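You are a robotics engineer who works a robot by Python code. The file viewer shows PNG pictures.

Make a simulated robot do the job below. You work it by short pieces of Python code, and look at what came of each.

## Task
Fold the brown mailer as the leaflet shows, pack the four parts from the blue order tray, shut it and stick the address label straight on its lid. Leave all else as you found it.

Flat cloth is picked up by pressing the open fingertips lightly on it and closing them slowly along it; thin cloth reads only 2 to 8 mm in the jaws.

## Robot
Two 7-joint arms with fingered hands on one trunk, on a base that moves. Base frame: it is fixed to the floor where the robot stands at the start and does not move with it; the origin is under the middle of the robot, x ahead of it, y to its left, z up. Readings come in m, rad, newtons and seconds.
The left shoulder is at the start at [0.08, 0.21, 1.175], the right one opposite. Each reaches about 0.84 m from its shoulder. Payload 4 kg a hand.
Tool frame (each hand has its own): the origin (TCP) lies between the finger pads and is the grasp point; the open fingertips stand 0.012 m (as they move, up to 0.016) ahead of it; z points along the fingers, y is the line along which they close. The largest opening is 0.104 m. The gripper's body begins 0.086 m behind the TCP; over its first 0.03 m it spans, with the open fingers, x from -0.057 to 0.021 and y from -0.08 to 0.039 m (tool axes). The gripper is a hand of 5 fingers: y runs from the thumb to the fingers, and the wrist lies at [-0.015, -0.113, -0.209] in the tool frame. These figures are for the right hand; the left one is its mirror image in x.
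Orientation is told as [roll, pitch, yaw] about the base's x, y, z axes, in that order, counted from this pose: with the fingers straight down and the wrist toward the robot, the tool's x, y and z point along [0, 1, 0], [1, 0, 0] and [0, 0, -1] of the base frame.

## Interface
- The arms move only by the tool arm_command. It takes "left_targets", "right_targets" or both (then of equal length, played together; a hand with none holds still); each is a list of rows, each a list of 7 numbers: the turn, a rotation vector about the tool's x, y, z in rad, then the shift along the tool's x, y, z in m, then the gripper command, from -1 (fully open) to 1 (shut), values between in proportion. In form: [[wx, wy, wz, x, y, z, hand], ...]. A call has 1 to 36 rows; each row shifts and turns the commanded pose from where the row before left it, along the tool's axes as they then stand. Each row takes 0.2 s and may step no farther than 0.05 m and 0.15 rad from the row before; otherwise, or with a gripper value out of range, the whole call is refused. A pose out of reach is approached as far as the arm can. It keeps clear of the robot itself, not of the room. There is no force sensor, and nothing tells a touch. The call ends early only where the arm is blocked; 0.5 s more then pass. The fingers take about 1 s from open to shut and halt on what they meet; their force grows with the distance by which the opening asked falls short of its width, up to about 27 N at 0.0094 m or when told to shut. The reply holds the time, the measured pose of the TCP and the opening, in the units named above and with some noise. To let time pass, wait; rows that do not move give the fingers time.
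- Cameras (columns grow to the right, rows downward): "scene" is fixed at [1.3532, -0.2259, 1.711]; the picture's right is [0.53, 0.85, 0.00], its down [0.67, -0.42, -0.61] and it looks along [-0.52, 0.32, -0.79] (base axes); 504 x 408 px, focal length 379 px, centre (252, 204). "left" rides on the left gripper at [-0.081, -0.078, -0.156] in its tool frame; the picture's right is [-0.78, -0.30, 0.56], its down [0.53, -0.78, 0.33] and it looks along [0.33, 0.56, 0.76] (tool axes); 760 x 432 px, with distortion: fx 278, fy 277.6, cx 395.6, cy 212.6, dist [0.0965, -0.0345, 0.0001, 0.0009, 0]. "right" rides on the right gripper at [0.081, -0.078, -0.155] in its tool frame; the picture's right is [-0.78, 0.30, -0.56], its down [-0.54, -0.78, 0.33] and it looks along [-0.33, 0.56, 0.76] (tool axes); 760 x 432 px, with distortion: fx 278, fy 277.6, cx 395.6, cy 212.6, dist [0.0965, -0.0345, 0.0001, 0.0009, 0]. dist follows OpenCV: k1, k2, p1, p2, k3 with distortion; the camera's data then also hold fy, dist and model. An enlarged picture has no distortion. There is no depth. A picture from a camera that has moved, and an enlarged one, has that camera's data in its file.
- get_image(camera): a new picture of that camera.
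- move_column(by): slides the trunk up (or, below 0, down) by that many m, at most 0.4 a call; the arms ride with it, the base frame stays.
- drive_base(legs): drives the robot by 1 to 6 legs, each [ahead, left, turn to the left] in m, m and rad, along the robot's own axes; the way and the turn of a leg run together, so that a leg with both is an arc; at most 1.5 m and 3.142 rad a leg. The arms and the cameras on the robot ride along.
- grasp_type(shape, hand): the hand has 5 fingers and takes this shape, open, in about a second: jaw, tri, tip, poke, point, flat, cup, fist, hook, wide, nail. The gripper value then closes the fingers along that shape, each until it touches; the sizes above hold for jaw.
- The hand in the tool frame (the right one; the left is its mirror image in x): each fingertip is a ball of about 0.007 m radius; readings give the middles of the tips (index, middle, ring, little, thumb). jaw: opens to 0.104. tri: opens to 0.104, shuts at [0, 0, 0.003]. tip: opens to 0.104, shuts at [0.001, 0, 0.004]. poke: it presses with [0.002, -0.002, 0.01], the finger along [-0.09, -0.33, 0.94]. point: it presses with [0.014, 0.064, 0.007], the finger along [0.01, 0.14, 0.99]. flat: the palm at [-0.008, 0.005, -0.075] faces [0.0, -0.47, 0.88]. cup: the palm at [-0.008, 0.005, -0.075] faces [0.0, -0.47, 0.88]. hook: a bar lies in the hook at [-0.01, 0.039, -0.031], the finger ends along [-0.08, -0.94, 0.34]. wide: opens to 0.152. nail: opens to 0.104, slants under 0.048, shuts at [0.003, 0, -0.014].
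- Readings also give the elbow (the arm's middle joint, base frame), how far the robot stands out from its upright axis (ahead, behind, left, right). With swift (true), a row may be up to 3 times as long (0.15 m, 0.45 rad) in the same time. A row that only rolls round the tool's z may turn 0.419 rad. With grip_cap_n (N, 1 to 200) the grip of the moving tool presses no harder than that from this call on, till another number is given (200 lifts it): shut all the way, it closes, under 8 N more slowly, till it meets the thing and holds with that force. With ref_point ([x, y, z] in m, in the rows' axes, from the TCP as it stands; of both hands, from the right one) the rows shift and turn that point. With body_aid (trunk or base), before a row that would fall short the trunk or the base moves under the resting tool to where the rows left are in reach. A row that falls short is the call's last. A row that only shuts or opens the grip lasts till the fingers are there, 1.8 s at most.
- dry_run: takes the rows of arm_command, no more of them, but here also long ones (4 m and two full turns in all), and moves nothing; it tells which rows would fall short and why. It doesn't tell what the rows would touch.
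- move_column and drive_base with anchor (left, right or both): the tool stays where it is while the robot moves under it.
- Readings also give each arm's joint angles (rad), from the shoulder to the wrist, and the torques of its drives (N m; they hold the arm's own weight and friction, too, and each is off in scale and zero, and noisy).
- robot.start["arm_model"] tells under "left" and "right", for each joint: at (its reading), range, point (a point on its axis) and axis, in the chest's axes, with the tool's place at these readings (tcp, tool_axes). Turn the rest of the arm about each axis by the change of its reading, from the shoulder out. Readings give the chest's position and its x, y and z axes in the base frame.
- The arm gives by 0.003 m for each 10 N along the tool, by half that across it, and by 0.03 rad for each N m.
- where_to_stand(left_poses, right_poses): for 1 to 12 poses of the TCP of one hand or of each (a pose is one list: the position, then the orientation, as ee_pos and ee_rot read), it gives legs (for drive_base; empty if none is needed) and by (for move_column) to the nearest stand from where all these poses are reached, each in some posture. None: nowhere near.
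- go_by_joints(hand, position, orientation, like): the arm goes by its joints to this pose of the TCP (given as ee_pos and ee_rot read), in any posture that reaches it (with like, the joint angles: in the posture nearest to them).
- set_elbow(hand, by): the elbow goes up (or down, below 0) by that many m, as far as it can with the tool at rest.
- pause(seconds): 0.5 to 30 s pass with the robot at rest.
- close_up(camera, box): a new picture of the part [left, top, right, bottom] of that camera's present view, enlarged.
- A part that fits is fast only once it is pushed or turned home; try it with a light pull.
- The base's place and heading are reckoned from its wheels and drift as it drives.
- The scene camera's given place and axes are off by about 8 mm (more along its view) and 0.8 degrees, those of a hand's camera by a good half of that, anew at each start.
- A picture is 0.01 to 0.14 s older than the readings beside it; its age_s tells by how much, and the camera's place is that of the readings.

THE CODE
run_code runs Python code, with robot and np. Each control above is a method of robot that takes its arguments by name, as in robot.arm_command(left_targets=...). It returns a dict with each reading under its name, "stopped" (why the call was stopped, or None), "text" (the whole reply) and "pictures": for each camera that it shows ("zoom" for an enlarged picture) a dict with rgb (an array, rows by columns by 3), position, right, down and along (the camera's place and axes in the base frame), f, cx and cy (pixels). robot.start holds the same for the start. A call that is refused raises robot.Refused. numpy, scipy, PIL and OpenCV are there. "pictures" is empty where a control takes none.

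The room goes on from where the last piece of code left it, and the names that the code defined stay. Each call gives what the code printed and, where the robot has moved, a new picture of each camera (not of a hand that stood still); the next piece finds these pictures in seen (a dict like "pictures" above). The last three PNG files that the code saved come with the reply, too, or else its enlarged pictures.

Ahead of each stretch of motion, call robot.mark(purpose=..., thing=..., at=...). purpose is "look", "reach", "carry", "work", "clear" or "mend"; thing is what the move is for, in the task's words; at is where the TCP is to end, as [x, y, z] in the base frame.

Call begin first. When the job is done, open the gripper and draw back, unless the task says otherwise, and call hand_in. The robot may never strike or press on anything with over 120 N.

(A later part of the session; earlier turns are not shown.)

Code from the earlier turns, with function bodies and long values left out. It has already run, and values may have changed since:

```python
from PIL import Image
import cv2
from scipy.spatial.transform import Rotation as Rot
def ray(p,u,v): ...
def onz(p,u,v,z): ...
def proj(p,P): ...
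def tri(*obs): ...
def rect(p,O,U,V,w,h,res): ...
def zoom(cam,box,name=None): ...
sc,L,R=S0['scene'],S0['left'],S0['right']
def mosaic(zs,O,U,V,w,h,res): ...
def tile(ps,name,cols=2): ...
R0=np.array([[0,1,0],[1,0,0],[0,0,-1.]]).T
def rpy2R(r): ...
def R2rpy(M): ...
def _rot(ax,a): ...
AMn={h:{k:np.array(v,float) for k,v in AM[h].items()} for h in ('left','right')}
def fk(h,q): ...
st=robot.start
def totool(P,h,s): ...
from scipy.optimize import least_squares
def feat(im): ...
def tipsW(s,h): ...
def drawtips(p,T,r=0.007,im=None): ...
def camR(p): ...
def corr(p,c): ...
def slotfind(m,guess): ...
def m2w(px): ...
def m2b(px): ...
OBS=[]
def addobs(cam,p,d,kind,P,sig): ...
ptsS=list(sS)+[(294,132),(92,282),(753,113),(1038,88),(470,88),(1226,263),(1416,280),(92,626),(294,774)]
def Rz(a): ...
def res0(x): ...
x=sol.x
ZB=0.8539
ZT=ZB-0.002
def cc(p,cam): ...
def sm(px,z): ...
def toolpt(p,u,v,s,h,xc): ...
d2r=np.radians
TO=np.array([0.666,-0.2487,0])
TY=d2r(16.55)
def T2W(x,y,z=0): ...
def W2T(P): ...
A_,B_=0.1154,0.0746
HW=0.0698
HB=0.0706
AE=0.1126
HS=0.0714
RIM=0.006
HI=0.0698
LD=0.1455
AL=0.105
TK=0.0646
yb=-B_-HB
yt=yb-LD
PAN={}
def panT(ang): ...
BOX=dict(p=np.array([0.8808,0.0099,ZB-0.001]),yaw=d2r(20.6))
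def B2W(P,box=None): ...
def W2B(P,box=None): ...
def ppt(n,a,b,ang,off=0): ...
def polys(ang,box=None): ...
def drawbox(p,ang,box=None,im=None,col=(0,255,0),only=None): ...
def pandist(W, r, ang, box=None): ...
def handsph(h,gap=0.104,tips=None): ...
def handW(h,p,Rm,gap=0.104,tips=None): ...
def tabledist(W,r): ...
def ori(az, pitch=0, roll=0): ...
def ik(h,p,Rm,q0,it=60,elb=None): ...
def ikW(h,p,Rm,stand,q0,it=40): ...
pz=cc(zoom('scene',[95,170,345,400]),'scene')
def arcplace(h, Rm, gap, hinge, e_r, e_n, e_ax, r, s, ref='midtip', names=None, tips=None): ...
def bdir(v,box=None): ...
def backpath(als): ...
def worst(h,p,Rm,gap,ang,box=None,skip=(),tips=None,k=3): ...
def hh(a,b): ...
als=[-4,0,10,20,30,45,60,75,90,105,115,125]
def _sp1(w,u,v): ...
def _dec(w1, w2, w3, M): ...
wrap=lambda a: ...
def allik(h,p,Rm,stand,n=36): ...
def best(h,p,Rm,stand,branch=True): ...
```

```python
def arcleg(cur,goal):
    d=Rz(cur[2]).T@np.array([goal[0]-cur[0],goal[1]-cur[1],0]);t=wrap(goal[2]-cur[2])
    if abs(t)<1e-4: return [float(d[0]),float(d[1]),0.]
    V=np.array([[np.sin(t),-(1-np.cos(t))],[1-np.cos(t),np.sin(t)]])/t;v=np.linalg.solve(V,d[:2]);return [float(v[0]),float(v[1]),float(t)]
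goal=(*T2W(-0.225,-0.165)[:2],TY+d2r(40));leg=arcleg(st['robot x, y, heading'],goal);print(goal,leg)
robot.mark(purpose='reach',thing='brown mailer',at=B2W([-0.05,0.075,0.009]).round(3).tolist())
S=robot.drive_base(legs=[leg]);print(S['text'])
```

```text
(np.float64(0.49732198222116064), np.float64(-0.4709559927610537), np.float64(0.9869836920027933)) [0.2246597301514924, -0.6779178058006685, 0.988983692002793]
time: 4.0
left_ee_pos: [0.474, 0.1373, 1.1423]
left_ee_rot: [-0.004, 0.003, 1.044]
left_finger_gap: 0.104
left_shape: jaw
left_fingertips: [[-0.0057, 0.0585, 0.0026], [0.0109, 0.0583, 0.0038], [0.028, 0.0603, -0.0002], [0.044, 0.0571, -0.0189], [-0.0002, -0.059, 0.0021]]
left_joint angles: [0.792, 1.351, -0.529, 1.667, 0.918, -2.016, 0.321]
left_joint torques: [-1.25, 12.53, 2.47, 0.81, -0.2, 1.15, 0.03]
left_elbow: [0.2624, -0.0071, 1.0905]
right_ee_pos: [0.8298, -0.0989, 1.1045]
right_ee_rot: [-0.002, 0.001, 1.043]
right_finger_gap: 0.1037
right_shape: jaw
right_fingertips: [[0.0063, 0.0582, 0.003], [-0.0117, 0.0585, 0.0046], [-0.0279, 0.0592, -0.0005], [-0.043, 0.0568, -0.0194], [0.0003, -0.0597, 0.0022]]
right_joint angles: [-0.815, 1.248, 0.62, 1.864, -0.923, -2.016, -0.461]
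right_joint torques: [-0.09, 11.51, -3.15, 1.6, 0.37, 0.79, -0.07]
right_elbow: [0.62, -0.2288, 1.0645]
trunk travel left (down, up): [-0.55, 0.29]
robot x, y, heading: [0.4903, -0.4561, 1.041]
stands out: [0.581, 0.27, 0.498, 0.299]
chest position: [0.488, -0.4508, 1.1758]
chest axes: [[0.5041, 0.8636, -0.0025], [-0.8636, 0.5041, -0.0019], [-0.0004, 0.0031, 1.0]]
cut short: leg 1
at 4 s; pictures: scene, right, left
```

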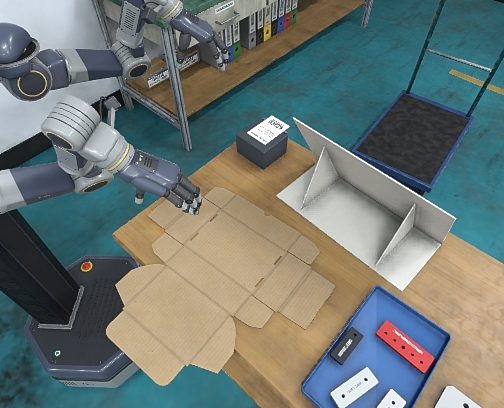

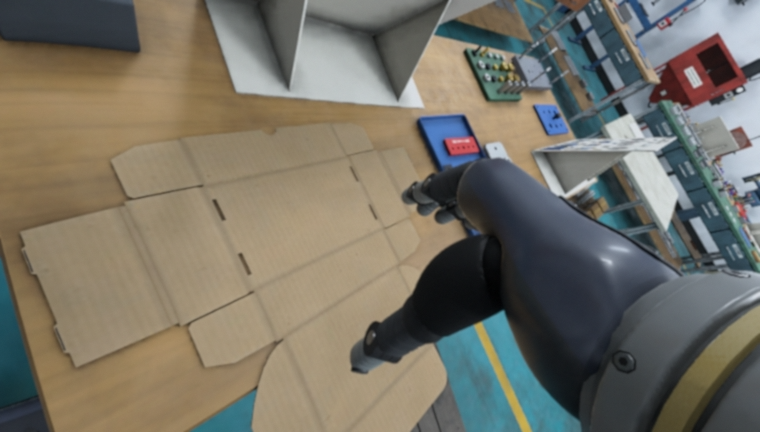

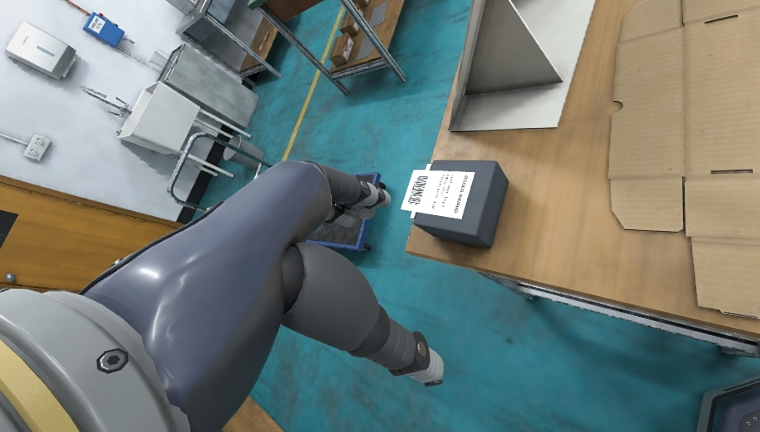

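```python
print(S['stopped'])
P1={k:dict(v) for k,v in seen.items()}
def zooms_for(cam,p,Wpts,mag=4.0,pad=8):
    uv=proj(p,Wpts);uv=uv[(np.abs(uv)<3000).all(1)];H,Wd=p['rgb'].shape[:2]
    lo=np.clip(uv.min(0)-pad,0,[Wd,H]);hi=np.clip(uv.max(0)+pad,0,[Wd,H]);w,hh_=Wd/mag,H/mag;out=[]
    nx=max(1,int(np.ceil((hi[0]-lo[0])/(w*0.8))));ny=max(1,int(np.ceil((hi[1]-lo[1])/(hh_*0.8))))
    for cx in lo[0]+(np.arange(nx)+.5)*(hi[0]-lo[0])/nx:
        for cy in lo[1]+(np.arange(ny)+.5)*(hi[1]-lo[1])/ny:
            x0=np.clip(cx-w/2,0,Wd-w);y0=np.clip(cy-hh_/2,0,H-hh_);out.append(zoom(cam,[x0,y0,x0+w,y0+hh_]))
    return out
reg=B2W([[a,b,0.001] for a in (-.27,0,.27) for b in (-.15,0,.15)])
O2=B2W([-0.3,0.18,0.001]);bx,by=bdir([1,0,0]),bdir([0,1,0])
zR=zooms_for('right',P1['right'],reg,3.5);zL=zooms_for('left',P1['left'],reg,3.5)
mR=mosaic([cc(z,'right') for z in zR],O2,bx,-by,0.6,0.36,0.0004);mL=mosaic([cc(z,'left') for z in zL],O2,bx,-by,0.6,0.36,0.0004)
tile([mL,mR],'a.png',1)
q5=cc(zoom('scene',[125,155,209,223]),'scene');q6=cc(zoom('scene',[165,15,249,83]),'scene')
tile([drawtips(q5,tipsW(S,'right')),drawtips(q6,tipsW(S,'left'))],'b.png')
print(proj(q5,tipsW(S,'right')).round().tolist(),proj(q6,tipsW(S,'left')).round().tolist())
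```

```text
None
[[460.0, 205.0], [458.0, 247.0], [456.0, 275.0], [440.0, 275.0], [119.0, 222.0]] [[321.0, 284.0], [322.0, 266.0], [327.0, 237.0], [319.0, 180.0], [60.0, 279.0]]
at 4 s; pictures: a.png, b.png
```

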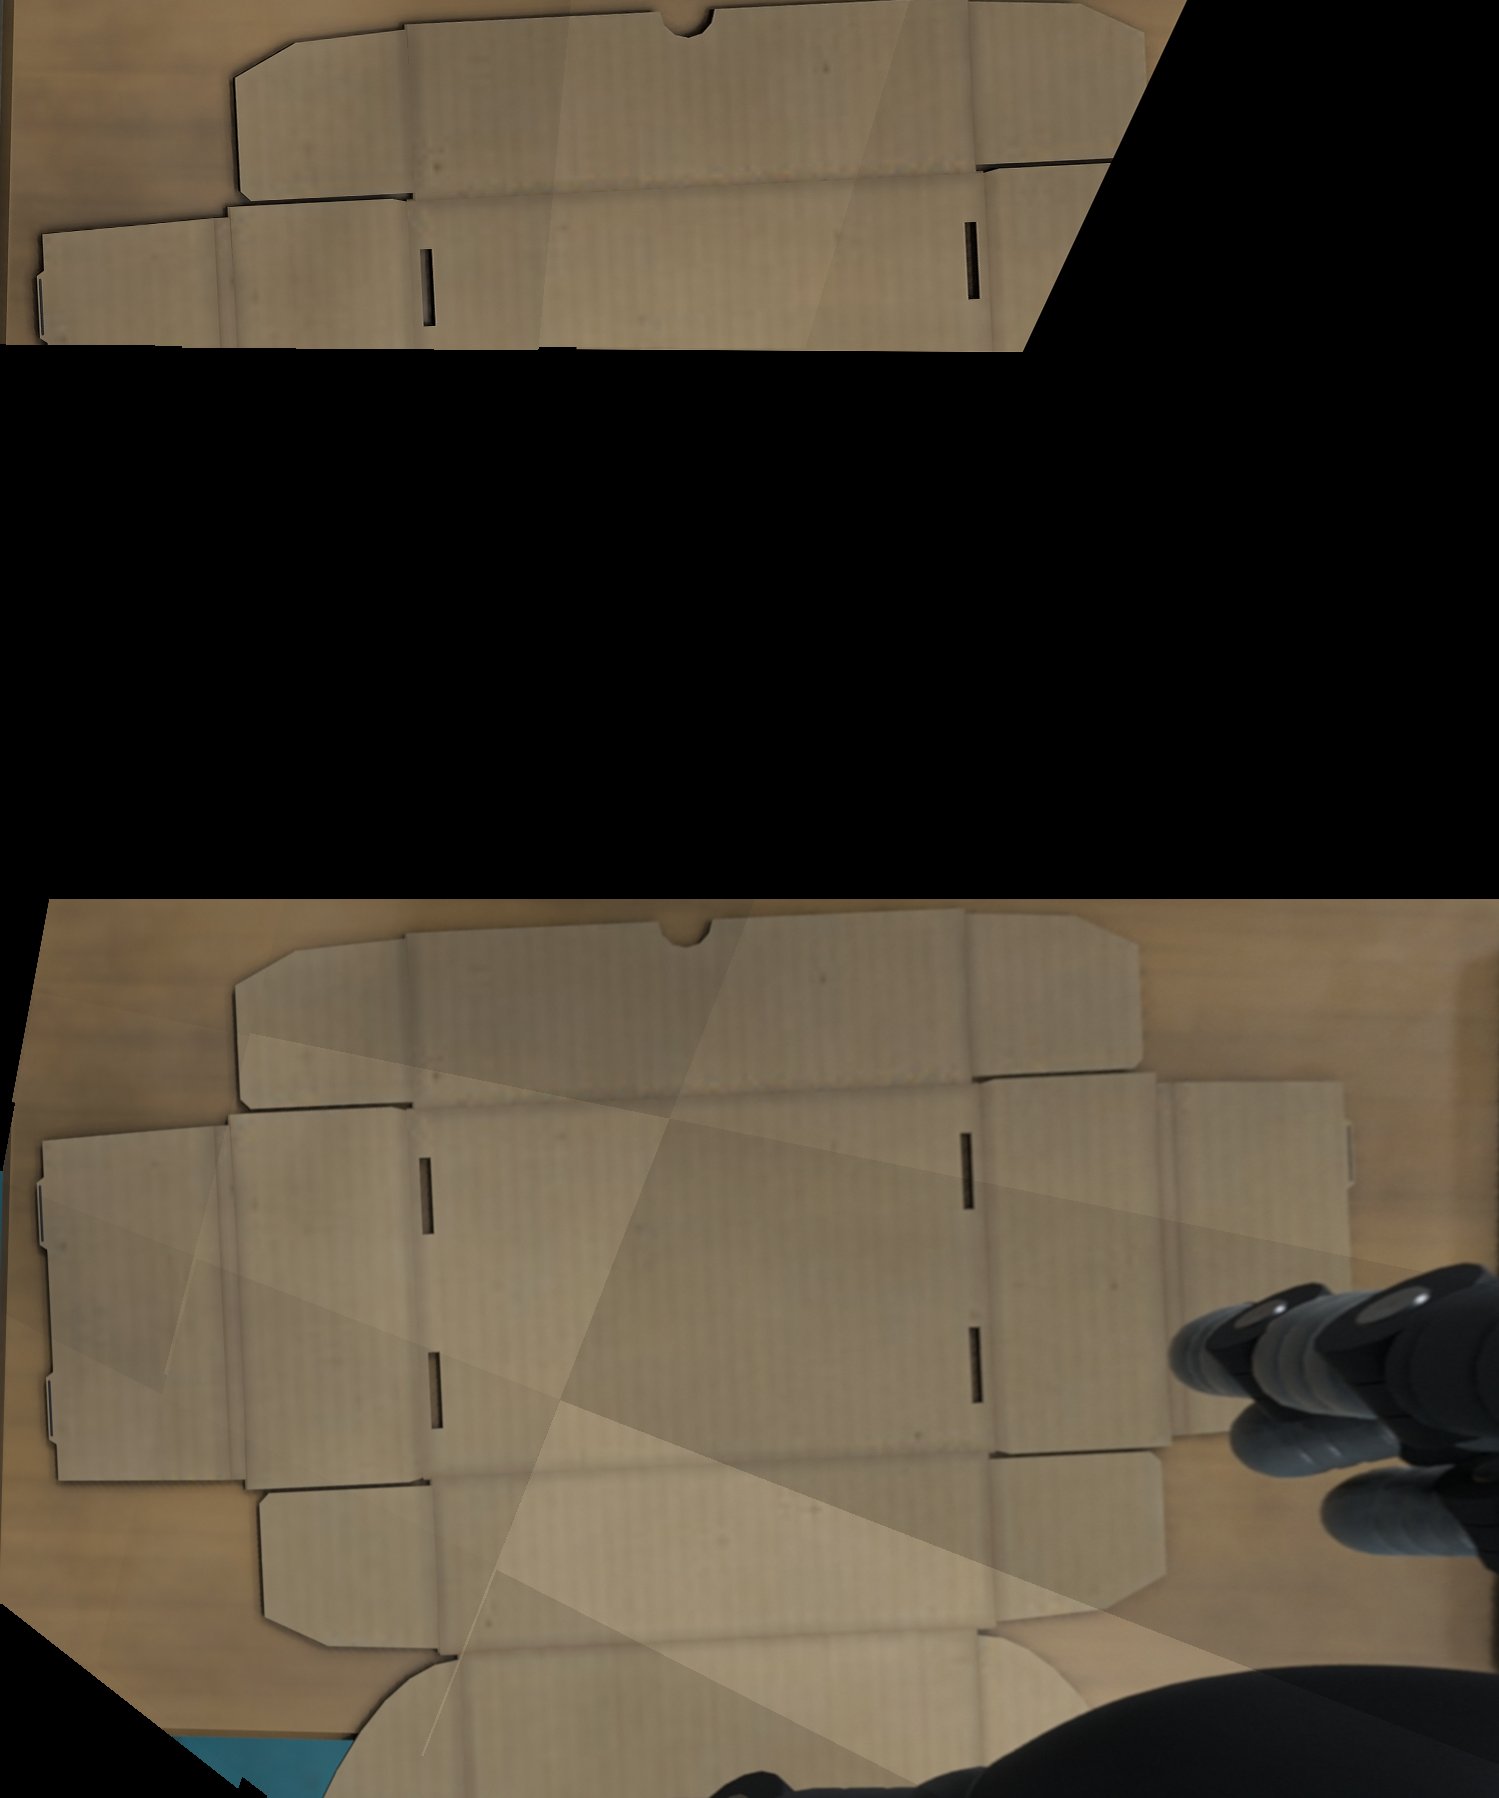

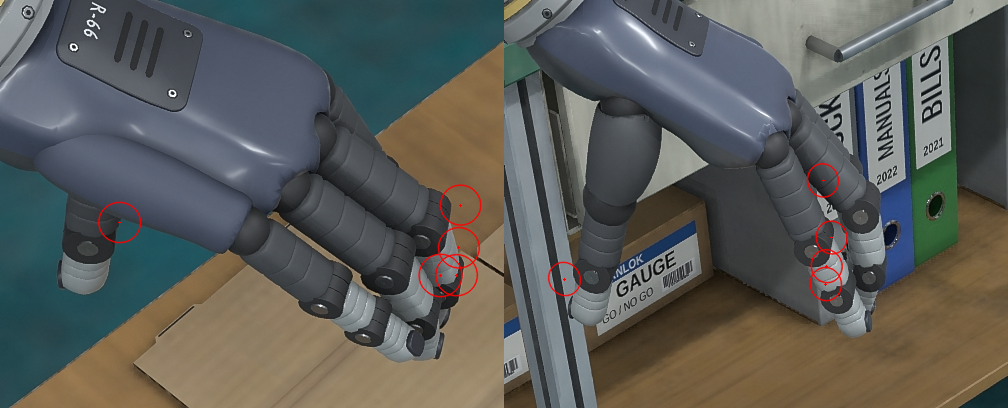

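```python
def m2w2(px): return O2+0.0004*(px[0]*bx-px[1]*by)
sL=slotfind(mL,[(428,287),(972,260)]) if False else np.array([(427.5,287.5),(972.3,260.5)])
sR=slotfind(mR,[(427,296),(435,491),(967,272),(976,466)]);print(sR)
pL=[sL[0],None,sL[1],None,(235,78),(43,234),(688,37),None,(405,25),None,None,None,None]
pR=list(sR)+[(235,86),(43,241),(686,48),(965,10),(407,35),(1155,174),(1342,183),(59,581),(265,718)]
def addc(cam,pn,W,kind,P,sig):
    pc=cc(pn,cam);d=camR(pn)@camR(pc).T@(W-pc['position']);addobs(cam,pn,d,kind,P,sig)
for cam,pts in (('left',pL),('right',pR)):
    for k,px in enumerate(pts):
        if px is not None: addc(cam,P1[cam],m2w2(px),'b0s1',m2b(ptsS[k]),0.0004 if k<4 else 0.0006)
for q,T,px in [(q5,tipsW(S,'right')[4],(83,274)),(q5,tipsW(S,'right')[3],(400,342)),(q6,tipsW(S,'left')[4],(84,308)),(q6,tipsW(S,'left')[0],(347,320))]:
    addc('scene',sc,q['position']+ray(q,*px),'ws1',T,0.001)
def res1(x):
    C={'scene':x[0:6],'left':x[6:12],'right':x[12:18]};r=[];Ro=Rz(x[25]);to=np.array([x[23],x[24],x[26]]);Ro=Rot.from_rotvec([x[27],x[28],0]).as_matrix()@Ro;c=np.array([0.88,0,0.85])
    for cam,p,d,kind,P,sig in OBS:
        q=corr(p,C[cam]);W=P if kind[0]=='w' else Rz(x[21])@P*x[22]+x[18:21]
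        if kind=='b0s1': W=Ro@(W-c)+c+to
        if kind=='ws1': W=Ro.T@(W-c-to)+c
        v=camR(q).T@(W-q['position']);r+=list(np.cross(v,d)/sig)
    r+=list(x[0:3]/[.005,.005,.009])+list(x[3:6]/.009)+[x[26]/.0005,x[27]/.001,x[28]/.001]
    for k in (6,12): r+=list(x[k:k+3]/.003)+list(x[k+3:k+6]/.005)
    return np.array(r)
sol=least_squares(res1,np.r_[x[:23],0,0,0,0,0,0],x_scale=0.01);x1=sol.x
print(x1[:18].reshape(3,6),x1[18:21],np.degrees(x1[21]),x1[22],x1[23:],np.sqrt(np.mean(sol.fun**2)))
print(np.sqrt(np.diag(np.linalg.inv(sol.jac.T@sol.jac)))[18:])
```

```text
[[426.2098 296.11  ]
 [435.2206 490.8394]
 [967.0689 271.2669]
 [975.8987 465.0462]]
[[ 0.0009 -0.0024  0.0038  0.0039 -0.0062 -0.0033]
 [-0.0011 -0.002  -0.0008 -0.0002 -0.0036  0.0003]
 [-0.0003 -0.0001 -0.0054 -0.001  -0.0018  0.0016]] [0.8809 0.0092 0.8532] 20.58475325660873 0.9927072205698559 [-0.0264  0.0211  0.046  -0.0021 -0.0012  0.0007] 0.7522528408268443
[0.0007 0.0005 0.0007 0.0015 0.0014 0.0005 0.0005 0.001  0.0003 0.0009
 0.0009]
at 4 s; pictures: none, as the robot has not moved
```

```python
CAL={'scene':x1[0:6].copy(),'left':x1[6:12].copy(),'right':x1[12:18].copy()}
GR=Rot.from_rotvec([x1[27],x1[28],0]).as_matrix()@Rz(x1[25]);_c=np.array([0.88,0,0.85]);Gt=_c+np.array([x1[23],x1[24],x1[26]])-GR@_c
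def cc(p,cam):
    q=corr(p,CAL[cam])
    if cam=='scene':
        q['position']=GR@q['position']+Gt
        for k in ('right','down','along'): q[k]=GR@q[k]
    return q
def zc(cam,box): return cc(zoom(cam,box),cam)
TO=GR@(TO+[0,0,0.85])+Gt;TO[2]=0;TY+=x1[25]
pb=GR@x1[18:21]+Gt;ZB=pb[2];ZT=ZB-0.002;BOX=dict(p=pb-[0,0,0.001],yaw=x1[21]+x1[25]);print(BOX,TO,np.degrees(TY),W2T(BOX['p']),W2T([*S['robot x, y, heading'][:2],0]))
from scipy.spatial.transform import Slerp
from scipy.interpolate import PchipInterpolator
def meas(h,s=None):
    s=s or S;return np.array(s[h+'_ee_pos']),rpy2R(s[h+'_ee_rot'])
CMD={h:[*meas(h),-1.0] for h in ('left','right')}
g2c=lambda gap:float(np.clip(1-2*gap/0.104,-1,1))
c2g=lambda c:(1-c)/2*0.104
def rang(Ra,Rb): return np.linalg.norm(Rot.from_matrix(Ra.T@Rb).as_rotvec())
def path(h,wps,v=0.04,w=0.13,n=None,start=None,smooth=True):
    # wps: (p,R,grip[,v]) ; returns list of (p,R,grip), one per row
    K=[tuple(start or CMD[h])]+[tuple(k) for k in wps];t=[0]
    for a,b in zip(K[:-1],K[1:]):
        vv=b[3] if len(b)>3 else v
        t.append(t[-1]+max(np.linalg.norm(b[0]-a[0])/vv,rang(a[1],b[1])/w,abs(b[2]-a[2])/0.4,1e-3))
    t=np.array(t);m=n or int(np.ceil(t[-1]-1e-6))
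    Pp=np.array([k[0] for k in K]);sl=Slerp(t,Rot.from_matrix([k[1] for k in K]))
    while True:
        ts=np.linspace(0,t[-1],m+1)
        P=PchipInterpolator(t,Pp)(ts) if smooth and len(K)>2 else np.array([np.interp(ts,t,Pp[:,i]) for i in range(3)]).T
        if np.linalg.norm(np.diff(P,axis=0),axis=1).max()<0.0495: break
        m+=1
    Rr=sl(np.clip(ts,0,t[-1])).as_matrix();G=np.interp(ts,t,[k[2] for k in K])
    return [(P[i],Rr[i],float(G[i])) for i in range(1,m+1)]
def torows(start,pp):
    rows=[];p,Rm=start[0],start[1]
    for q,Rq,g in pp:
        rows.append([*map(float,Rot.from_matrix(Rm.T@Rq).as_rotvec()),*map(float,Rm.T@(q-p)),float(np.clip(g,-1,1))]);p,Rm=q,Rq
    return rows
def dry(h,pp):
    k=int(np.ceil(len(pp)/36));pp=pp[::-1][::k][::-1]
    print(h,len(pp),robot.dry_run(**{h+'_targets':torows(CMD[h],pp)})['text'].split('\n'+h+' fingertips')[0])
def report():
    for h in ('left','right'):
        p,Rm=meas(h);print(h,'box',(W2B(p)*1000).round(1),'err mm',((p-CMD[h][0])@Rz(BOX['yaw'])*1000).round(1),'deg',np.degrees(Rot.from_matrix(Rm@CMD[h][1].T).as_rotvec()).round(1),'gap',S[h+'_finger_gap'],'q',np.round(S[h+'_joint angles'],2),'tau',S[h+'_joint torques'],'elbow',S[h+'_elbow'])
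def play(left=None,right=None,rep=True,**kw):
    global S
    D={h:list(p) for h,p in (('left',left),('right',right)) if p};n=max(len(p) for p in D.values())
    for h in D: D[h]+=[D[h][-1]]*(n-len(D[h]))
    k=int(np.ceil(n/36));m=int(np.ceil(n/k))
    for i in range(0,n,m):
        S=robot.arm_command(**{h+'_targets':torows(CMD[h],D[h][i:i+m]) for h in D},**kw)
        for h in D: CMD[h]=list(D[h][i:i+m][-1])
        extra=[l for l in S['text'].split('\n') if l.split(':')[0] not in st and not l.startswith('at ')]
        if extra: print(extra)
        if S['stopped'] or any('short' in l for l in extra):
            print('STOPPED',S['stopped']);report();raise RuntimeError('stopped')
    if rep: report()
def scan(h,pp,ang,skip=(),box=None,tips=None):
    w=[(worst(h,p,Rm,c2g(g),ang,box,skip,tips,1)[0],i) for i,(p,Rm,g) in enumerate(pp)];print(h,len(pp),sorted(w)[:3])
BY=np.degrees(BOX['yaw'])
def backpath(als):
    out=[]
    for al in als:
        a=d2r(al);thp=np.interp(al,[-5,0,30,60,90,125],[66,66,50,28,9,3]);r=np.interp(al,[0,30,60,80,125],[0.135,0.115,0.078,0.055,0.053])
        Rm=ori(np.degrees(BOX['yaw'])+90,thp)
        p=arcplace('right',Rm,0.104,B2W([0,-B_,0]),bdir([0,-np.cos(a),np.sin(a)]),bdir([0,np.sin(a),np.cos(a)]),bdir([1,0,0]),r,-0.01)
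        out.append((p,Rm,-1))
    return out
pu,Ru,_=backpath([-5])[0];print(W2B(pu),W2B(CMD['right'][0]),W2B(CMD['left'][0]))
pr=path('right',[(B2W([-0.15,-0.30,0.14]),ori(BY+68,30),-1),(B2W([-0.175,-0.355,0.0]),ori(BY+80,55),-1),(B2W([-0.16,-0.345,-0.105]),ori(BY+88,66),-1),(pu,Ru,-1)])
RL=ori(BY-38,0.6);pL=B2W([-0.045,0.075,0.009])
pl=path('left',[(pL+[-0.05,0.02,0.13],ori(BY-25,0),-1),(pL+[0,0,0.02],RL,-1)],n=len(pr))
scan('right',pr,{});scan('left',pl,{});print([worst('left',pL,RL,0.104,{'back':al},skip=('base','front','table','sideM','earFM'),k=1) for al in (115,125)])
dry('left',pl);dry('right',pr);dry('right',pr+backpath(range(0,121,10)))
```

```text
{'p': array([0.8541, 0.0303, 0.8501]), 'yaw': np.float64(0.40522804889633673)} [ 0.6512 -0.2372  0.    ] 19.18310368547232 [0.2795 0.186  0.8501] [-0.2239 -0.1539  0.    ]
[-0.021  -0.2336 -0.0996] [-0.0732 -0.1092  0.2544] [-0.3071  0.2482  0.2922]
right 20 [((15.3, 'lid', 'mid'), 19), ((17.9, 'lid', 'mid'), 18), ((19.4, 'tuck', 'mid'), 17)]
left 20 [((17.4, 'front', 'thtip'), 19), ((40.5, 'base', 'midtip'), 18), ((62.9, 'base', 'midtip'), 17)]
[[(31.9, 'dustM', 'cam')], [(10.3, 'dustM', 'cam')]]
left 20 every row is in reach
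right 20 right hand would fall short: row 4, 5, 6, 7, 8, 9, 10, 11, 12, 13, 14, 15 (row 4: the arm would meet the robot's body; short by 0.004 m and 0.017 rad; another posture of the arm reaches the last pose; with body_aid the robot looks for a place from which the rows are in reach)
right 33 right hand would fall short: row 4, 5, 6, 7, 8, 9, 10, 11, 12, 13, 14, 15, 30, 31, 32, 33 (row 4: the arm would meet the robot's body; short by 0.004 m and 0.017 rad; another posture of the arm reaches the last pose; with body_aid the robot looks for a place from which the rows are in reach)
at 4 s; pictures: scene
```

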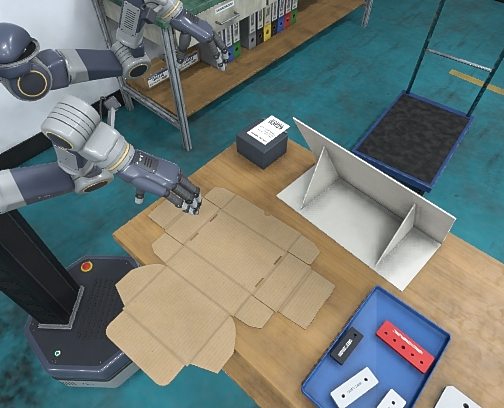

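```python
def stand(): return (*S['robot x, y, heading'],S['chest position'][2])
for wp in ([(B2W([-0.03,-0.30,0.2]),ori(BY+60,50),-1),(B2W([-0.03,-0.42,0.03]),ori(BY+85,66),-1),(B2W([-0.03,-0.40,-0.105]),ori(BY+90,66),-1)],
           [(B2W([-0.03,-0.25,0.2]),ori(BY+80,55),-1),(B2W([-0.10,-0.40,0.03]),ori(BY+90,66),-1),(B2W([-0.10,-0.38,-0.105]),ori(BY+90,66),-1)]):
    pr=path('right',wp+[(pu,Ru,-1)]);dry('right',pr+backpath(range(0,121,10)))
pi_,Ri_=B2W([-0.13,-0.37,0.08]),ori(BY+85,55)
print(best('right',pi_,Ri_,stand()),best('right',pu,Ru,stand()),best('right',*backpath([115])[0][:2],stand()))
print(robot.where_to_stand(right_poses=[[*map(float,p),*map(float,R2rpy(Rm))] for p,Rm,g in backpath([-5,30,60,90,120])])['text'])
```

```text
right 19 right hand would fall short: row 4, 5, 6, 7, 8, 9, 10, 11, 12, 13, 14, 15 (row 4: the arm would meet the robot's body; short by 0.012 m and 0.052 rad; another posture of the arm reaches the last pose; with body_aid the robot looks for a place from which the rows are in reach)
right 20 right hand would fall short: row 4, 5, 6, 7, 8, 9, 10, 11, 12, 13, 14, 15 (row 4: the arm would meet the robot's body; short by 0.008 m and 0.052 rad; another posture of the arm reaches the last pose; with body_aid the robot looks for a place from which the rows are in reach)
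(np.float64(0.347), None) (np.float64(0.555), np.float64(0.41), array([ 1.31,  0.46, -1.22,  0.66,  2.39, -1.59, -2.25]), array([ 0.83, -0.54,  0.9 ])) (np.float64(0.382), np.float64(0.91), array([ 0.96,  1.08, -1.37,  1.63,  1.35, -1.1 , -0.4 ]), array([ 0.98, -0.49,  1.03]))
legs: []
by: -0.1
at 4 s; pictures: scene
```

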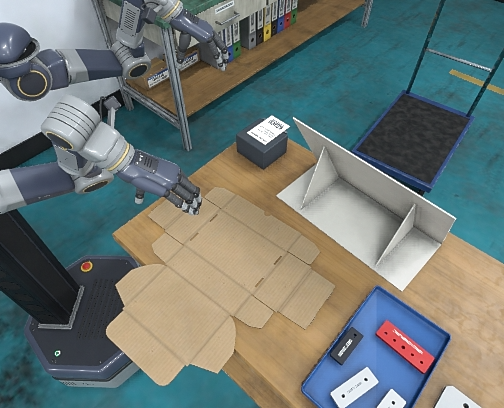

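```python
def backpath(als,az=72):
    out=[]
    for al in als:
        a=d2r(al);thp=np.interp(al,[-5,0,30,60,90,125],[62,62,48,28,9,3]);r=np.interp(al,[0,30,60,80,125],[0.135,0.115,0.078,0.055,0.053])
        Rm=ori(np.degrees(BOX['yaw'])+az,thp)
        p=arcplace('right',Rm,0.104,B2W([0,-B_,0]),bdir([0,-np.cos(a),np.sin(a)]),bdir([0,np.sin(a),np.cos(a)]),bdir([1,0,0]),r,-0.005)
        out.append((p,Rm,-1))
    return out
for al in (-5,0,15,30,60,90,120):
    p,Rm,_=backpath([al])[0];print(al,W2B(p),best('right',p,Rm,stand()),worst('right',p,Rm,0.104,{'back':max(al,0)}))
for pos in ([-0.03,-0.42,0.06],[-0.08,-0.41,0.06],[-0.16,-0.35,0.06],[-0.03,-0.42,-0.03],[-0.16,-0.35,-0.03]):
    for az,pt in ((72,55),(55,45)):
        print(pos,az,best('right',B2W(pos),ori(BY+az,pt),stand()),worst('right',B2W(pos),ori(BY+az,pt),0.104,{},k=1))
```

```text
-5 [-0.0251 -0.2321 -0.1001] (np.float64(0.498), np.float64(0.5), array([ 0.89,  0.01, -0.1 ,  1.06,  1.79, -1.5 , -2.1 ]), array([ 0.7 , -0.5 ,  0.88])) [(15.0, 'lid', 'mid'), (17.5, 'table', 'idxtip'), (19.6, 'tuck', 'mid')]
0 [-0.0251 -0.2359 -0.0852] (np.float64(0.485), np.float64(0.39), array([-0.8 ,  0.11,  1.78,  1.13,  1.6 , -1.62, -2.03]), array([ 0.68, -0.46,  0.88])) [(0.0, 'lid', 'mid'), (4.3, 'tuck', 'mid'), (13.1, 'table', 'idxtip')]
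15 [-0.0269 -0.2349 -0.0421] (np.float64(0.424), np.float64(0.41), array([-1.14,  0.18,  2.14,  1.44,  1.44, -1.6 , -1.8 ]), array([ 0.66, -0.45,  0.88])) [(0.0, 'lid', 'mid'), (7.1, 'table', 'idxtip'), (10.9, 'tuck', 'mid')]
30 [-0.0286 -0.2229 -0.004 ] (np.float64(0.372), np.float64(0.43), array([-1.15,  0.24,  2.09,  1.68,  1.27, -1.57, -1.59]), array([ 0.65, -0.44,  0.89])) [(0.0, 'lid', 'mid'), (19.4, 'tuck', 'mid'), (31.2, 'table', 'midtip')]
60 [-0.0321 -0.1748  0.0357] (np.float64(0.307), np.float64(0.72), array([ 1.09,  0.08, -0.71,  1.94,  0.96, -1.28, -0.91]), array([ 0.72, -0.51,  0.88])) [(-0.0, 'lid', 'mid'), (3.9, 'back', 'idxtip'), (33.1, 'table', 'thtip')]
90 [-0.0337 -0.1404  0.0493] (np.float64(0.319), np.float64(0.78), array([ 1.08,  0.71, -1.24,  1.89,  0.87, -1.23, -0.15]), array([ 0.9 , -0.52,  0.94])) [(-0.0, 'back', 'idxtip'), (2.2, 'lid', 'mid'), (33.1, 'table', 'thtip')]
120 [-0.0337 -0.1115  0.0523] (np.float64(0.343), np.float64(0.9), array([ 0.96,  1.18, -1.54,  1.79,  1.05, -0.99,  0.21]), array([ 0.99, -0.49,  1.06])) [(-0.0, 'back', 'idxtip'), (7.1, 'lid', 'idx'), (39.3, 'table', 'thtip')]
[-0.03, -0.42, 0.06] 72 (np.float64(0.41), np.float64(0.01), array([ 1.3 ,  0.2 ,  0.08,  1.51,  1.65, -2.  , -1.41]), array([ 0.75, -0.5 ,  0.88])) [(87.0, 'tuck', 'thtip')]
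[-0.03, -0.42, 0.06] 55 (np.float64(0.332), np.float64(0.2), array([ 0.31,  0.03,  1.14,  1.84,  1.46, -1.81, -1.31]), array([ 0.7 , -0.48,  0.88])) [(90.3, 'tuck', 'thtip')]
[-0.08, -0.41, 0.06] 72 (np.float64(0.376), None) [(77.7, 'tuck', 'thtip')]
[-0.08, -0.41, 0.06] 55 (np.float64(0.3), None) [(83.6, 'tuck', 'thtip')]
[-0.16, -0.35, 0.06] 72 (np.float64(0.307), None) [(73.9, 'tuck', 'thtip')]
[-0.16, -0.35, 0.06] 55 (np.float64(0.238), None) [(87.7, 'tuck', 'thtip')]
[-0.03, -0.42, -0.03] 72 (np.float64(0.468), np.float64(0.04), array([ 1.52,  0.18, -0.19,  1.23,  1.57, -1.97, -1.74]), array([ 0.74, -0.51,  0.88])) [(24.4, 'tuck', 'idxtip')]
[-0.03, -0.42, -0.03] 55 (np.float64(0.392), np.float64(0.19), array([-0.67,  0.09,  2.17,  1.59,  1.34, -1.82, -1.64]), array([ 0.69, -0.46,  0.88])) [(18.7, 'tuck', 'idxtip')]
[-0.16, -0.35, -0.03] 72 (np.float64(0.381), None) [(21.7, 'tuck', 'ringtip')]
[-0.16, -0.35, -0.03] 55 (np.float64(0.317), None) [(9.8, 'tuck', 'ringtip')]
at 4 s; pictures: none, as the robot has not moved
```

```python
import time,itertools
def backpath(als,az0=45,az1=75,s=-0.005):
    out=[]
    for al in als:
        a=d2r(al);thp=np.interp(al,[-5,0,30,60,90,125],[62,62,48,28,9,3]);r=np.interp(al,[0,30,60,80,125],[0.14,0.12,0.08,0.055,0.053])
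        Rm=ori(np.degrees(BOX['yaw'])+np.interp(al,[0,15,80],[az0,az0,az1]),thp)
        p=arcplace('right',Rm,0.104,B2W([0,-B_,0]),bdir([0,-np.cos(a),np.sin(a)]),bdir([0,np.sin(a),np.cos(a)]),bdir([1,0,0]),r,s,names=['idx','mid','ring','lit','palm'])
        out.append((p,Rm,-1))
    return out
def dr(h,wps,start=None):
    return robot.dry_run(**{h+'_targets':torows(start or CMD[h],wps)})['text'].split('\n'+h+' fingertips')[0]
t0=time.time()
for az0,ae in itertools.product((30,45),(0.05,0.13)):
    bp=backpath([-6,0,15,30,45,60,75,90,105,120],az0)
    wp=[(B2W([ae*0.6,-0.28,0.17]),ori(BY+az0-5,35),-1),(B2W([ae,-0.44,0.02]),ori(BY+az0-10,50),-1),(B2W([ae*0.6,-0.42,-0.105]),ori(BY+az0-5,62),-1)]
    print(az0,ae,dr('right',wp+bp),time.time()-t0)
    for p,Rm,g in wp+bp[:1]+bp[3::3]: print('   ',best('right',p,Rm,stand()))
```

```text
30 0.05 right hand would fall short: row 4, 5, 6, 7, 8 (row 4: joint 3 at its end (1 is at the shoulder); short by 0.149 m and 0.052 rad; another posture of the arm reaches the last pose; with body_aid the robot looks for a place from which the rows are in reach) 0.6757707595825195
    (np.float64(0.191), np.float64(0.76), array([ 0.52,  0.13, -0.13,  2.36,  0.21, -1.24, -0.12]), array([ 0.73, -0.49,  0.88]))
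    (np.float64(0.328), np.float64(0.31), array([-0.32,  0.74,  2.26,  1.85,  0.93, -1.66, -1.79]), array([ 0.74, -0.28,  0.96]))
    (np.float64(0.473), np.float64(0.22), array([-0.26,  0.48,  2.35,  1.2 ,  1.2 , -1.75, -2.23]), array([ 0.74, -0.34,  0.92]))
    (np.float64(0.447), None)
    (np.float64(0.308), None)
    (np.float64(0.306), np.float64(0.69), array([ 0.94,  0.25, -0.76,  1.94,  0.78, -1.32, -0.6 ]), array([ 0.77, -0.5 ,  0.88]))
    (np.float64(0.35), np.float64(0.91), array([ 0.95,  1.05, -1.41,  1.77,  1.05, -1.1 ,  0.04]), array([ 0.97, -0.49,  1.02]))
30 0.13 right hand would fall short: row 4, 5, 6, 7, 8 (row 4: joint 3 at its end (1 is at the shoulder); short by 0.111 m and 0.035 rad; another posture of the arm reaches the last pose; with body_aid the robot looks for a place from which the rows are in reach) 1.7210044860839844
    (np.float64(0.236), np.float64(0.8), array([ 1.07,  0.32, -0.69,  2.2 ,  0.28, -1.18,  0.02]), array([ 0.79, -0.51,  0.89]))
    (np.float64(0.376), np.float64(0.84), array([-0.51,  0.19,  1.73,  1.66,  1.28, -0.95, -1.47]), array([ 0.69, -0.43,  0.88]))
    (np.float64(0.491), np.float64(0.55), array([-0.39,  0.29,  2.02,  1.1 ,  1.56, -1.41, -2.2 ]), array([ 0.71, -0.4 ,  0.89]))
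    (np.float64(0.447), None)
    (np.float64(0.308), None)
    (np.float64(0.306), np.float64(0.69), array([ 0.94,  0.25, -0.76,  1.94,  0.78, -1.32, -0.6 ]), array([ 0.77, -0.5 ,  0.88]))
    (np.float64(0.35), np.float64(0.91), array([ 0.95,  1.05, -1.41,  1.77,  1.05, -1.1 ,  0.04]), array([ 0.97, -0.49,  1.02]))
45 0.05 right hand would fall short: row 4, 5, 6, 7 (row 4: joint 3 at its end (1 is at the shoulder); short by 0.021 m and 0.0 rad; another posture of the arm reaches the last pose; with body_aid the robot looks for a place from which the rows are in reach) 2.781618356704712
    (np.float64(0.218), np.float64(0.63), array([ 1.23,  0.25, -0.64,  2.27,  0.72, -1.28, -0.32]), array([ 0.77, -0.52,  0.88]))
    (np.float64(0.366), np.float64(0.49), array([-0.43,  0.24,  1.95,  1.7 ,  1.29, -1.52, -1.53]), array([ 0.7 , -0.41,  0.89]))
    (np.float64(0.5), np.float64(0.49), array([-0.2 ,  0.03,  1.57,  1.05,  1.75, -1.52, -2.11]), array([ 0.7 , -0.48,  0.88]))
    (np.float64(0.454), None)
    (np.float64(0.32), np.float64(0.11), array([-1.1 ,  0.77,  2.45,  1.88,  0.99, -1.6 , -1.87]), array([ 0.58, -0.31,  0.97]))
    (np.float64(0.31), np.float64(0.67), array([ 0.92,  0.26, -0.74,  1.93,  0.8 , -1.33, -0.63]), array([ 0.78, -0.5 ,  0.88]))
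    (np.float64(0.35), np.float64(0.91), array([ 0.95,  1.05, -1.41,  1.77,  1.05, -1.1 ,  0.04]), array([ 0.97, -0.49,  1.02]))
45 0.13 right hand would fall short: row 4, 5, 6, 7 (row 4: joint 3 at its end (1 is at the shoulder); short by 0.012 m and 0.0 rad; another posture of the arm reaches the last pose; with body_aid the robot looks for a place from which the rows are in reach) 3.980550527572632
    (np.float64(0.265), np.float64(0.77), array([ 1.1 ,  0.38, -0.52,  2.1 ,  0.75, -1.22, -0.32]), array([ 0.81, -0.51,  0.89]))
    (np.float64(0.415), np.float64(0.85), array([ 1.02,  0.16,  0.15,  1.48,  1.45, -1.15, -1.47]), array([ 0.74, -0.49,  0.88]))
    (np.float64(0.52), np.float64(0.59), array([ 1.28,  0.13, -0.07,  0.92,  1.87, -1.4 , -2.14]), array([ 0.73, -0.5 ,  0.88]))
    (np.float64(0.454), None)
    (np.float64(0.32), np.float64(0.11), array([-1.1 ,  0.77,  2.45,  1.88,  0.99, -1.6 , -1.87]), array([ 0.58, -0.31,  0.97]))
    (np.float64(0.31), np.float64(0.67), array([ 0.92,  0.26, -0.74,  1.93,  0.8 , -1.33, -0.63]), array([ 0.78, -0.5 ,  0.88]))
    (np.float64(0.35), np.float64(0.91), array([ 0.95,  1.05, -1.41,  1.77,  1.05, -1.1 ,  0.04]), array([ 0.97, -0.49,  1.02]))
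at 4 s; pictures: scene
```

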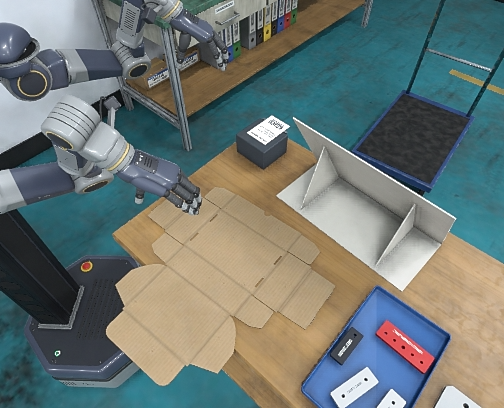

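```python
for az0,s in ((60,0.04),(70,0.04),(72,0.0)):
    bp=backpath([-6,0,10,20,30,40,50,60,70,80,90,100,110,120],az0,78,s)
    wp=[(B2W([0.07,-0.27,0.18]),ori(BY+42,33),-1),(B2W([0.14,-0.39,0.05]),ori(BY+45,48),-1),(B2W([0.13,-0.42,-0.03]),ori(BY+48,56),-1),(B2W([0.09,-0.385,-0.108]),ori(BY+55,62),-1),bp[0]]
    pr=path('right',wp);scan('right',pr,{})
    print(az0,s,dr('right',pr+bp[1:]))
    print([best('right',p,Rm,stand())[1] for p,Rm,g in pr+bp])
    print([worst('right',p,Rm,0.104,{'back':al},k=2) for al,(p,Rm,g) in zip([0,10,20,30],bp[1:5])])
```

```text
right 20 [((18.0, 'lid', 'mid'), 19), ((20.6, 'lid', 'mid'), 18), ((22.0, 'tuck', 'mid'), 17)]
60 0.04 every row is in reach
[np.float64(0.5), np.float64(0.52), np.float64(0.67), np.float64(0.64), np.float64(0.67), np.float64(0.69), np.float64(0.71), np.float64(0.72), np.float64(0.77), np.float64(0.8), np.float64(0.79), np.float64(0.66), np.float64(0.6), np.float64(0.56), np.float64(0.52), np.float64(0.5), np.float64(0.51), np.float64(0.53), np.float64(0.57), np.float64(0.63), np.float64(0.63), np.float64(0.58), np.float64(0.46), np.float64(0.48), np.float64(0.59), np.float64(0.72), np.float64(0.71), np.float64(0.7), np.float64(0.75), np.float64(0.81), np.float64(0.81), np.float64(0.87), np.float64(0.89), np.float64(0.94)]
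[[(0.0, 'lid', 'mid'), (4.6, 'tuck', 'mid')], [(0.0, 'lid', 'mid'), (8.1, 'table', 'idxtip')], [(-0.0, 'lid', 'mid'), (12.3, 'table', 'idxtip')], [(0.0, 'lid', 'mid'), (17.8, 'tuck', 'mid')]]
right 20 [((18.5, 'lid', 'mid'), 19), ((20.9, 'tuck', 'mid'), 18), ((22.2, 'tuck', 'mid'), 17)]
70 0.04 every row is in reach
[np.float64(0.5), np.float64(0.51), np.float64(0.67), np.float64(0.64), np.float64(0.67), np.float64(0.68), np.float64(0.71), np.float64(0.72), np.float64(0.79), np.float64(0.82), np.float64(0.79), np.float64(0.71), np.float64(0.59), np.float64(0.58), np.float64(0.53), np.float64(0.49), np.float64(0.46), np.float64(0.51), np.float64(0.52), np.float64(0.58), np.float64(0.58), np.float64(0.57), np.float64(0.59), np.float64(0.64), np.float64(0.68), np.float64(0.72), np.float64(0.72), np.float64(0.74), np.float64(0.77), np.float64(0.81), np.float64(0.81), np.float64(0.87), np.float64(0.89), np.float64(0.94)]
[[(0.0, 'lid', 'mid'), (3.8, 'tuck', 'mid')], [(0.0, 'lid', 'mid'), (7.7, 'tuck', 'mid')], [(0.0, 'lid', 'mid'), (12.5, 'tuck', 'mid')], [(-0.0, 'lid', 'mid'), (17.6, 'tuck', 'mid')]]
right 20 [((18.6, 'lid', 'mid'), 19), ((20.8, 'lid', 'mid'), 18), ((22.0, 'tuck', 'mid'), 17)]
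72 0.0 every row is in reach
[np.float64(0.5), np.float64(0.52), np.float64(0.68), np.float64(0.64), np.float64(0.64), np.float64(0.7), np.float64(0.73), np.float64(0.74), np.float64(0.74), np.float64(0.72), np.float64(0.69), np.float64(0.65), np.float64(0.61), np.float64(0.54), np.float64(0.51), np.float64(0.47), np.float64(0.44), np.float64(0.43), np.float64(0.47), np.float64(0.5), np.float64(0.5), np.float64(0.47), np.float64(0.43), np.float64(0.38), np.float64(0.44), np.float64(0.56), np.float64(0.61), np.float64(0.64), np.float64(0.67), np.float64(0.71), np.float64(0.77), np.float64(0.83), np.float64(0.86), np.float64(0.92)]
[[(0.0, 'lid', 'mid'), (3.8, 'tuck', 'mid')], [(0.0, 'lid', 'mid'), (7.5, 'tuck', 'mid')], [(0.0, 'lid', 'mid'), (12.3, 'tuck', 'mid')], [(-0.0, 'lid', 'mid'), (17.6, 'tuck', 'mid')]]
at 4 s; pictures: scene
```

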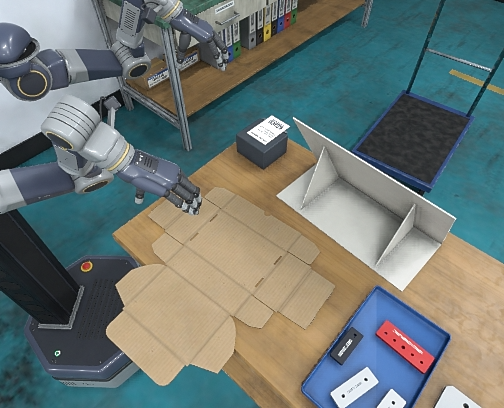

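```python
bp=backpath([-6],70,78,0.02)
pr=path('right',wp[:-1]+[bp[0]])
RL=ori(BY-40,0.6);pL=B2W([-0.038,0.075,0.009])
pl=path('left',[(pL+[-0.05,0.02,0.13],ori(BY-25,0),-1),(pL+[0,0,0.012],RL,-1)],n=len(pr))
print(dr('left',pl),dr('right',pr))
robot.mark(purpose='reach',thing='brown mailer (hold base, under the lid)',at=bp[0][0].round(3).tolist())
play(left=pl,right=pr)
```

```text
every row is in reach every row is in reach
["left joints allow a turn about the tool's z of: [0.524, -2.793]", "right joints allow a turn about the tool's z of: [5.585, -1.222]"]
left box [-39.6  73.7  21.3] err mm [-1.6 -1.3  0.3] deg [ 0.3 -0.1 -0.1] gap 0.104 q [ 0.16  1.12 -0.88  0.82  1.29 -1.28 -0.94] tau [-0.48, 14.75, 2.54, 4.39, 0.8, 0.72, -0.06] elbow [0.4277, -0.0302, 1.0326]
right box [  -1.1 -238.  -104.3] err mm [-0.1 -2.7 -0.7] deg [-0.1  0.   0.2] gap 0.1038 q [-0.29  0.33  1.65  0.99  1.23 -1.79 -2.13] tau [-0.8, 5.57, -1.59, 5.46, 1.01, -0.72, 0.0] elbow [0.7126, -0.3935, 0.8958]
at 9 s; pictures: scene, right, left
```

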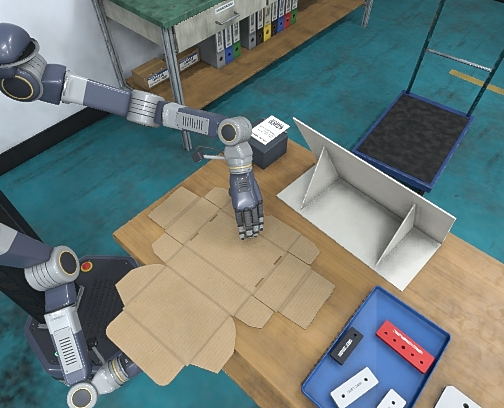

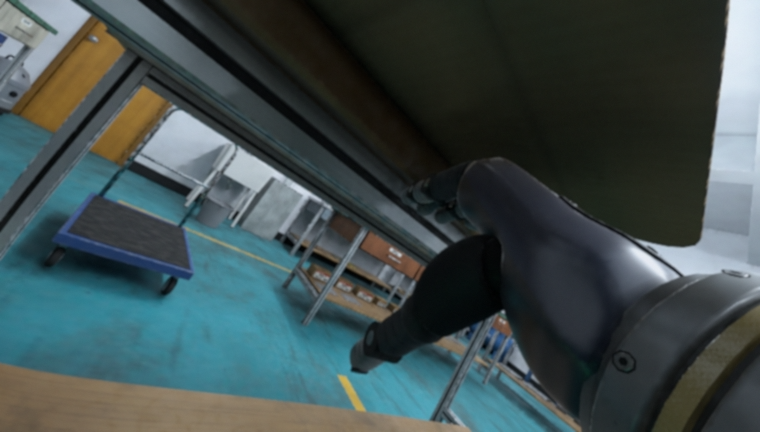

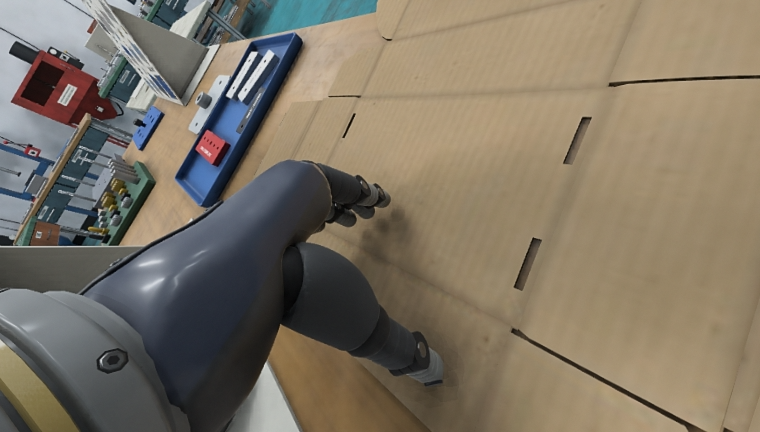

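```python
def sync(*hs):
    for h in hs or ('left','right'): CMD[h][0],CMD[h][1]=meas(h)
sync()
SC=0.9927/0.9914
pn=robot.get_image(camera='left')['pictures']['left']
zL=zooms_for('left',pn,B2W([[a,b,0.001] for a in (-.13,.12) for b in (-.15,0.08)]),2.2)
O2=B2W([-0.3,0.18,0.001]);bx,by=bdir([1,0,0]),bdir([0,1,0])
mL=mosaic([cc(z,'left') for z in zL],O2,bx,-by,0.6,0.36,0.0004)
sL=slotfind(mL,[(477,352),(477,548),(1023,548)]);print(sL,[ (m2b(ptsS[k])*0.9927*[1,-1,1]/0.0004+[750,450,0])[:2] for k in (0,1,3)])
Image.fromarray(mL).save('a.png')
```

```text
[[ 484.7421  349.362 ]
 [ 486.8143  555.3346]
 [1047.3908  551.1849]] [array([476.6315, 352.2497]), array([476.3536, 548.2333]), array([1023.3793,  548.124 ])]
at 9 s; pictures: a.png
```

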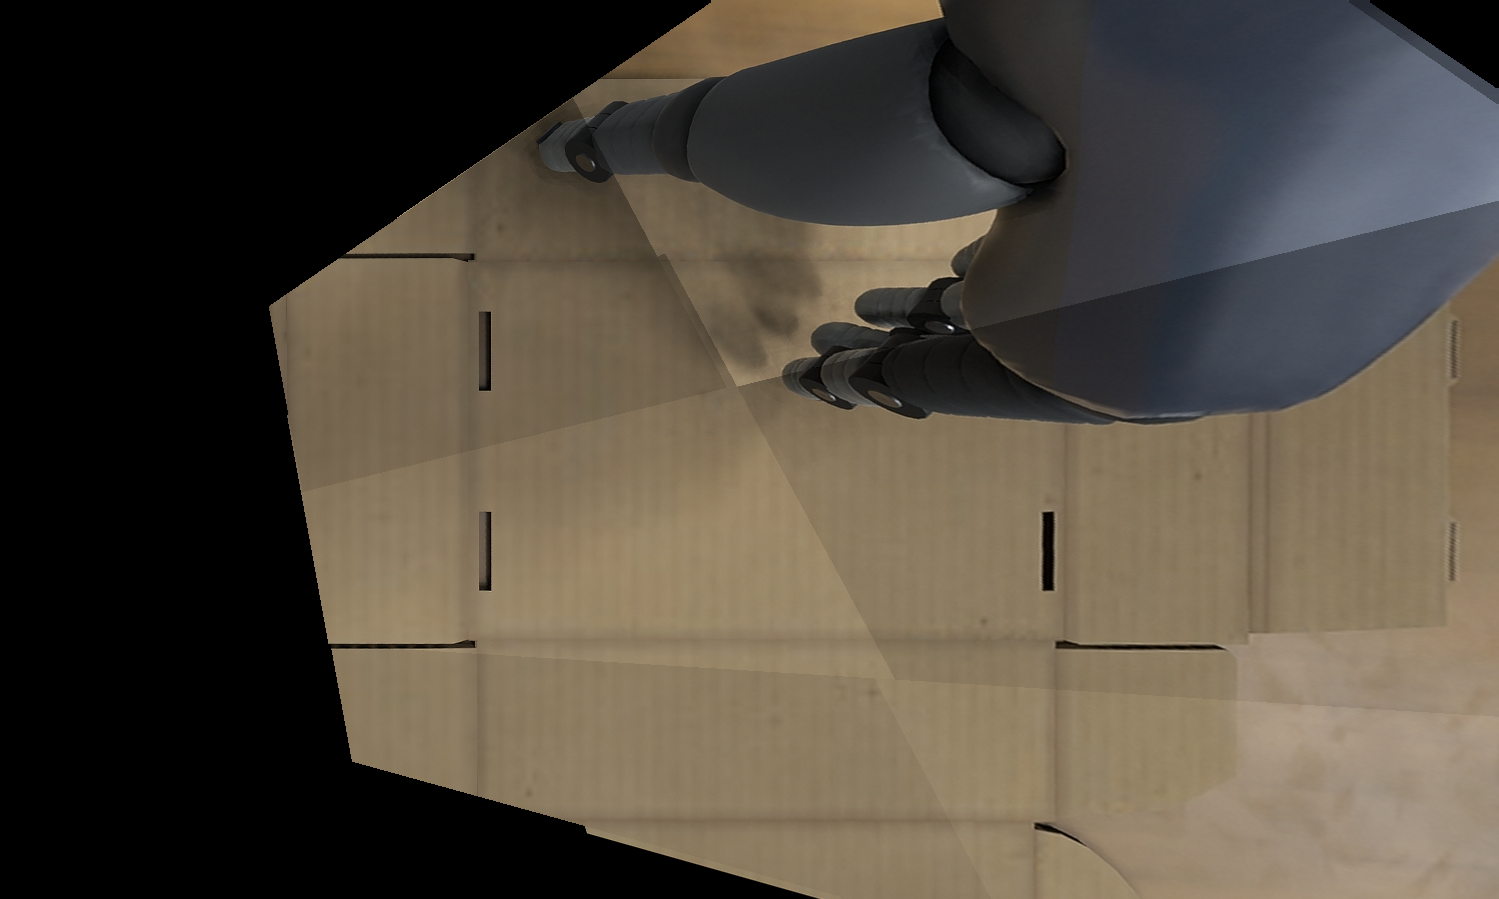

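```python
for k,px in ((0,(485,351)),(1,(485,551)),(3,(1048,551))):
    addc('left',pn,m2w2(px),'b0s1',m2b(ptsS[k]),0.0003)
addc('left',pn,m2w2((1449,625)),'b0s1',m2b((1416,626)),0.0006)
addc('left',pn,m2w2((1236,776)),'b0s1',m2b((1214,774)),0.0006)
sol=least_squares(res1,x1,x_scale=0.01);x2=sol.x
print(x2[:18].reshape(3,6),x2[18:21],np.degrees(x2[21]),x2[22],x2[23:],np.sqrt(np.mean(sol.fun**2)))
print(np.sqrt(np.diag(np.linalg.inv(sol.jac.T@sol.jac)))[18:]);print(sol.fun[3*len(OBS)-15:].round(1))
print(S['chest position'],S['chest axes'])
```

```text
[[-0.001  -0.0029  0.0052  0.0043 -0.0051 -0.0035]
 [-0.0006 -0.0016  0.0008  0.0034 -0.0007 -0.0059]
 [-0.0006  0.0003 -0.0043  0.004   0.0028  0.0012]] [0.8812 0.0084 0.8565] 20.637305575549707 0.9884140882614036 [-0.025   0.0229  0.0486 -0.002  -0.0008 -0.0013] 0.9669396036980906
[0.0006 0.0005 0.0006 0.0013 0.0013 0.0004 0.0004 0.0009 0.0003 0.0009
 0.0008]
[ 0.1 -0.5  0.   0.2 -0.7 -0.3  0.7 -2.2 -0.6 -0.6 -2.6 -1.2 -0.  -1.1
 -0.6 -0.2 -0.6  0.6  0.5 -0.6 -0.4 -4.  -0.8 -1.3 -0.2 -0.5  0.3  0.7
 -0.1 -1.2 -0.2  0.1 -1.4  0.8  0.6  0.2]
[0.4908, -0.4521, 1.1763] [[0.5041, 0.8636, -0.0027], [-0.8636, 0.5041, 0.0002], [0.0016, 0.0022, 1.0]]
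at 9 s; pictures: none, as the robot has not moved
```

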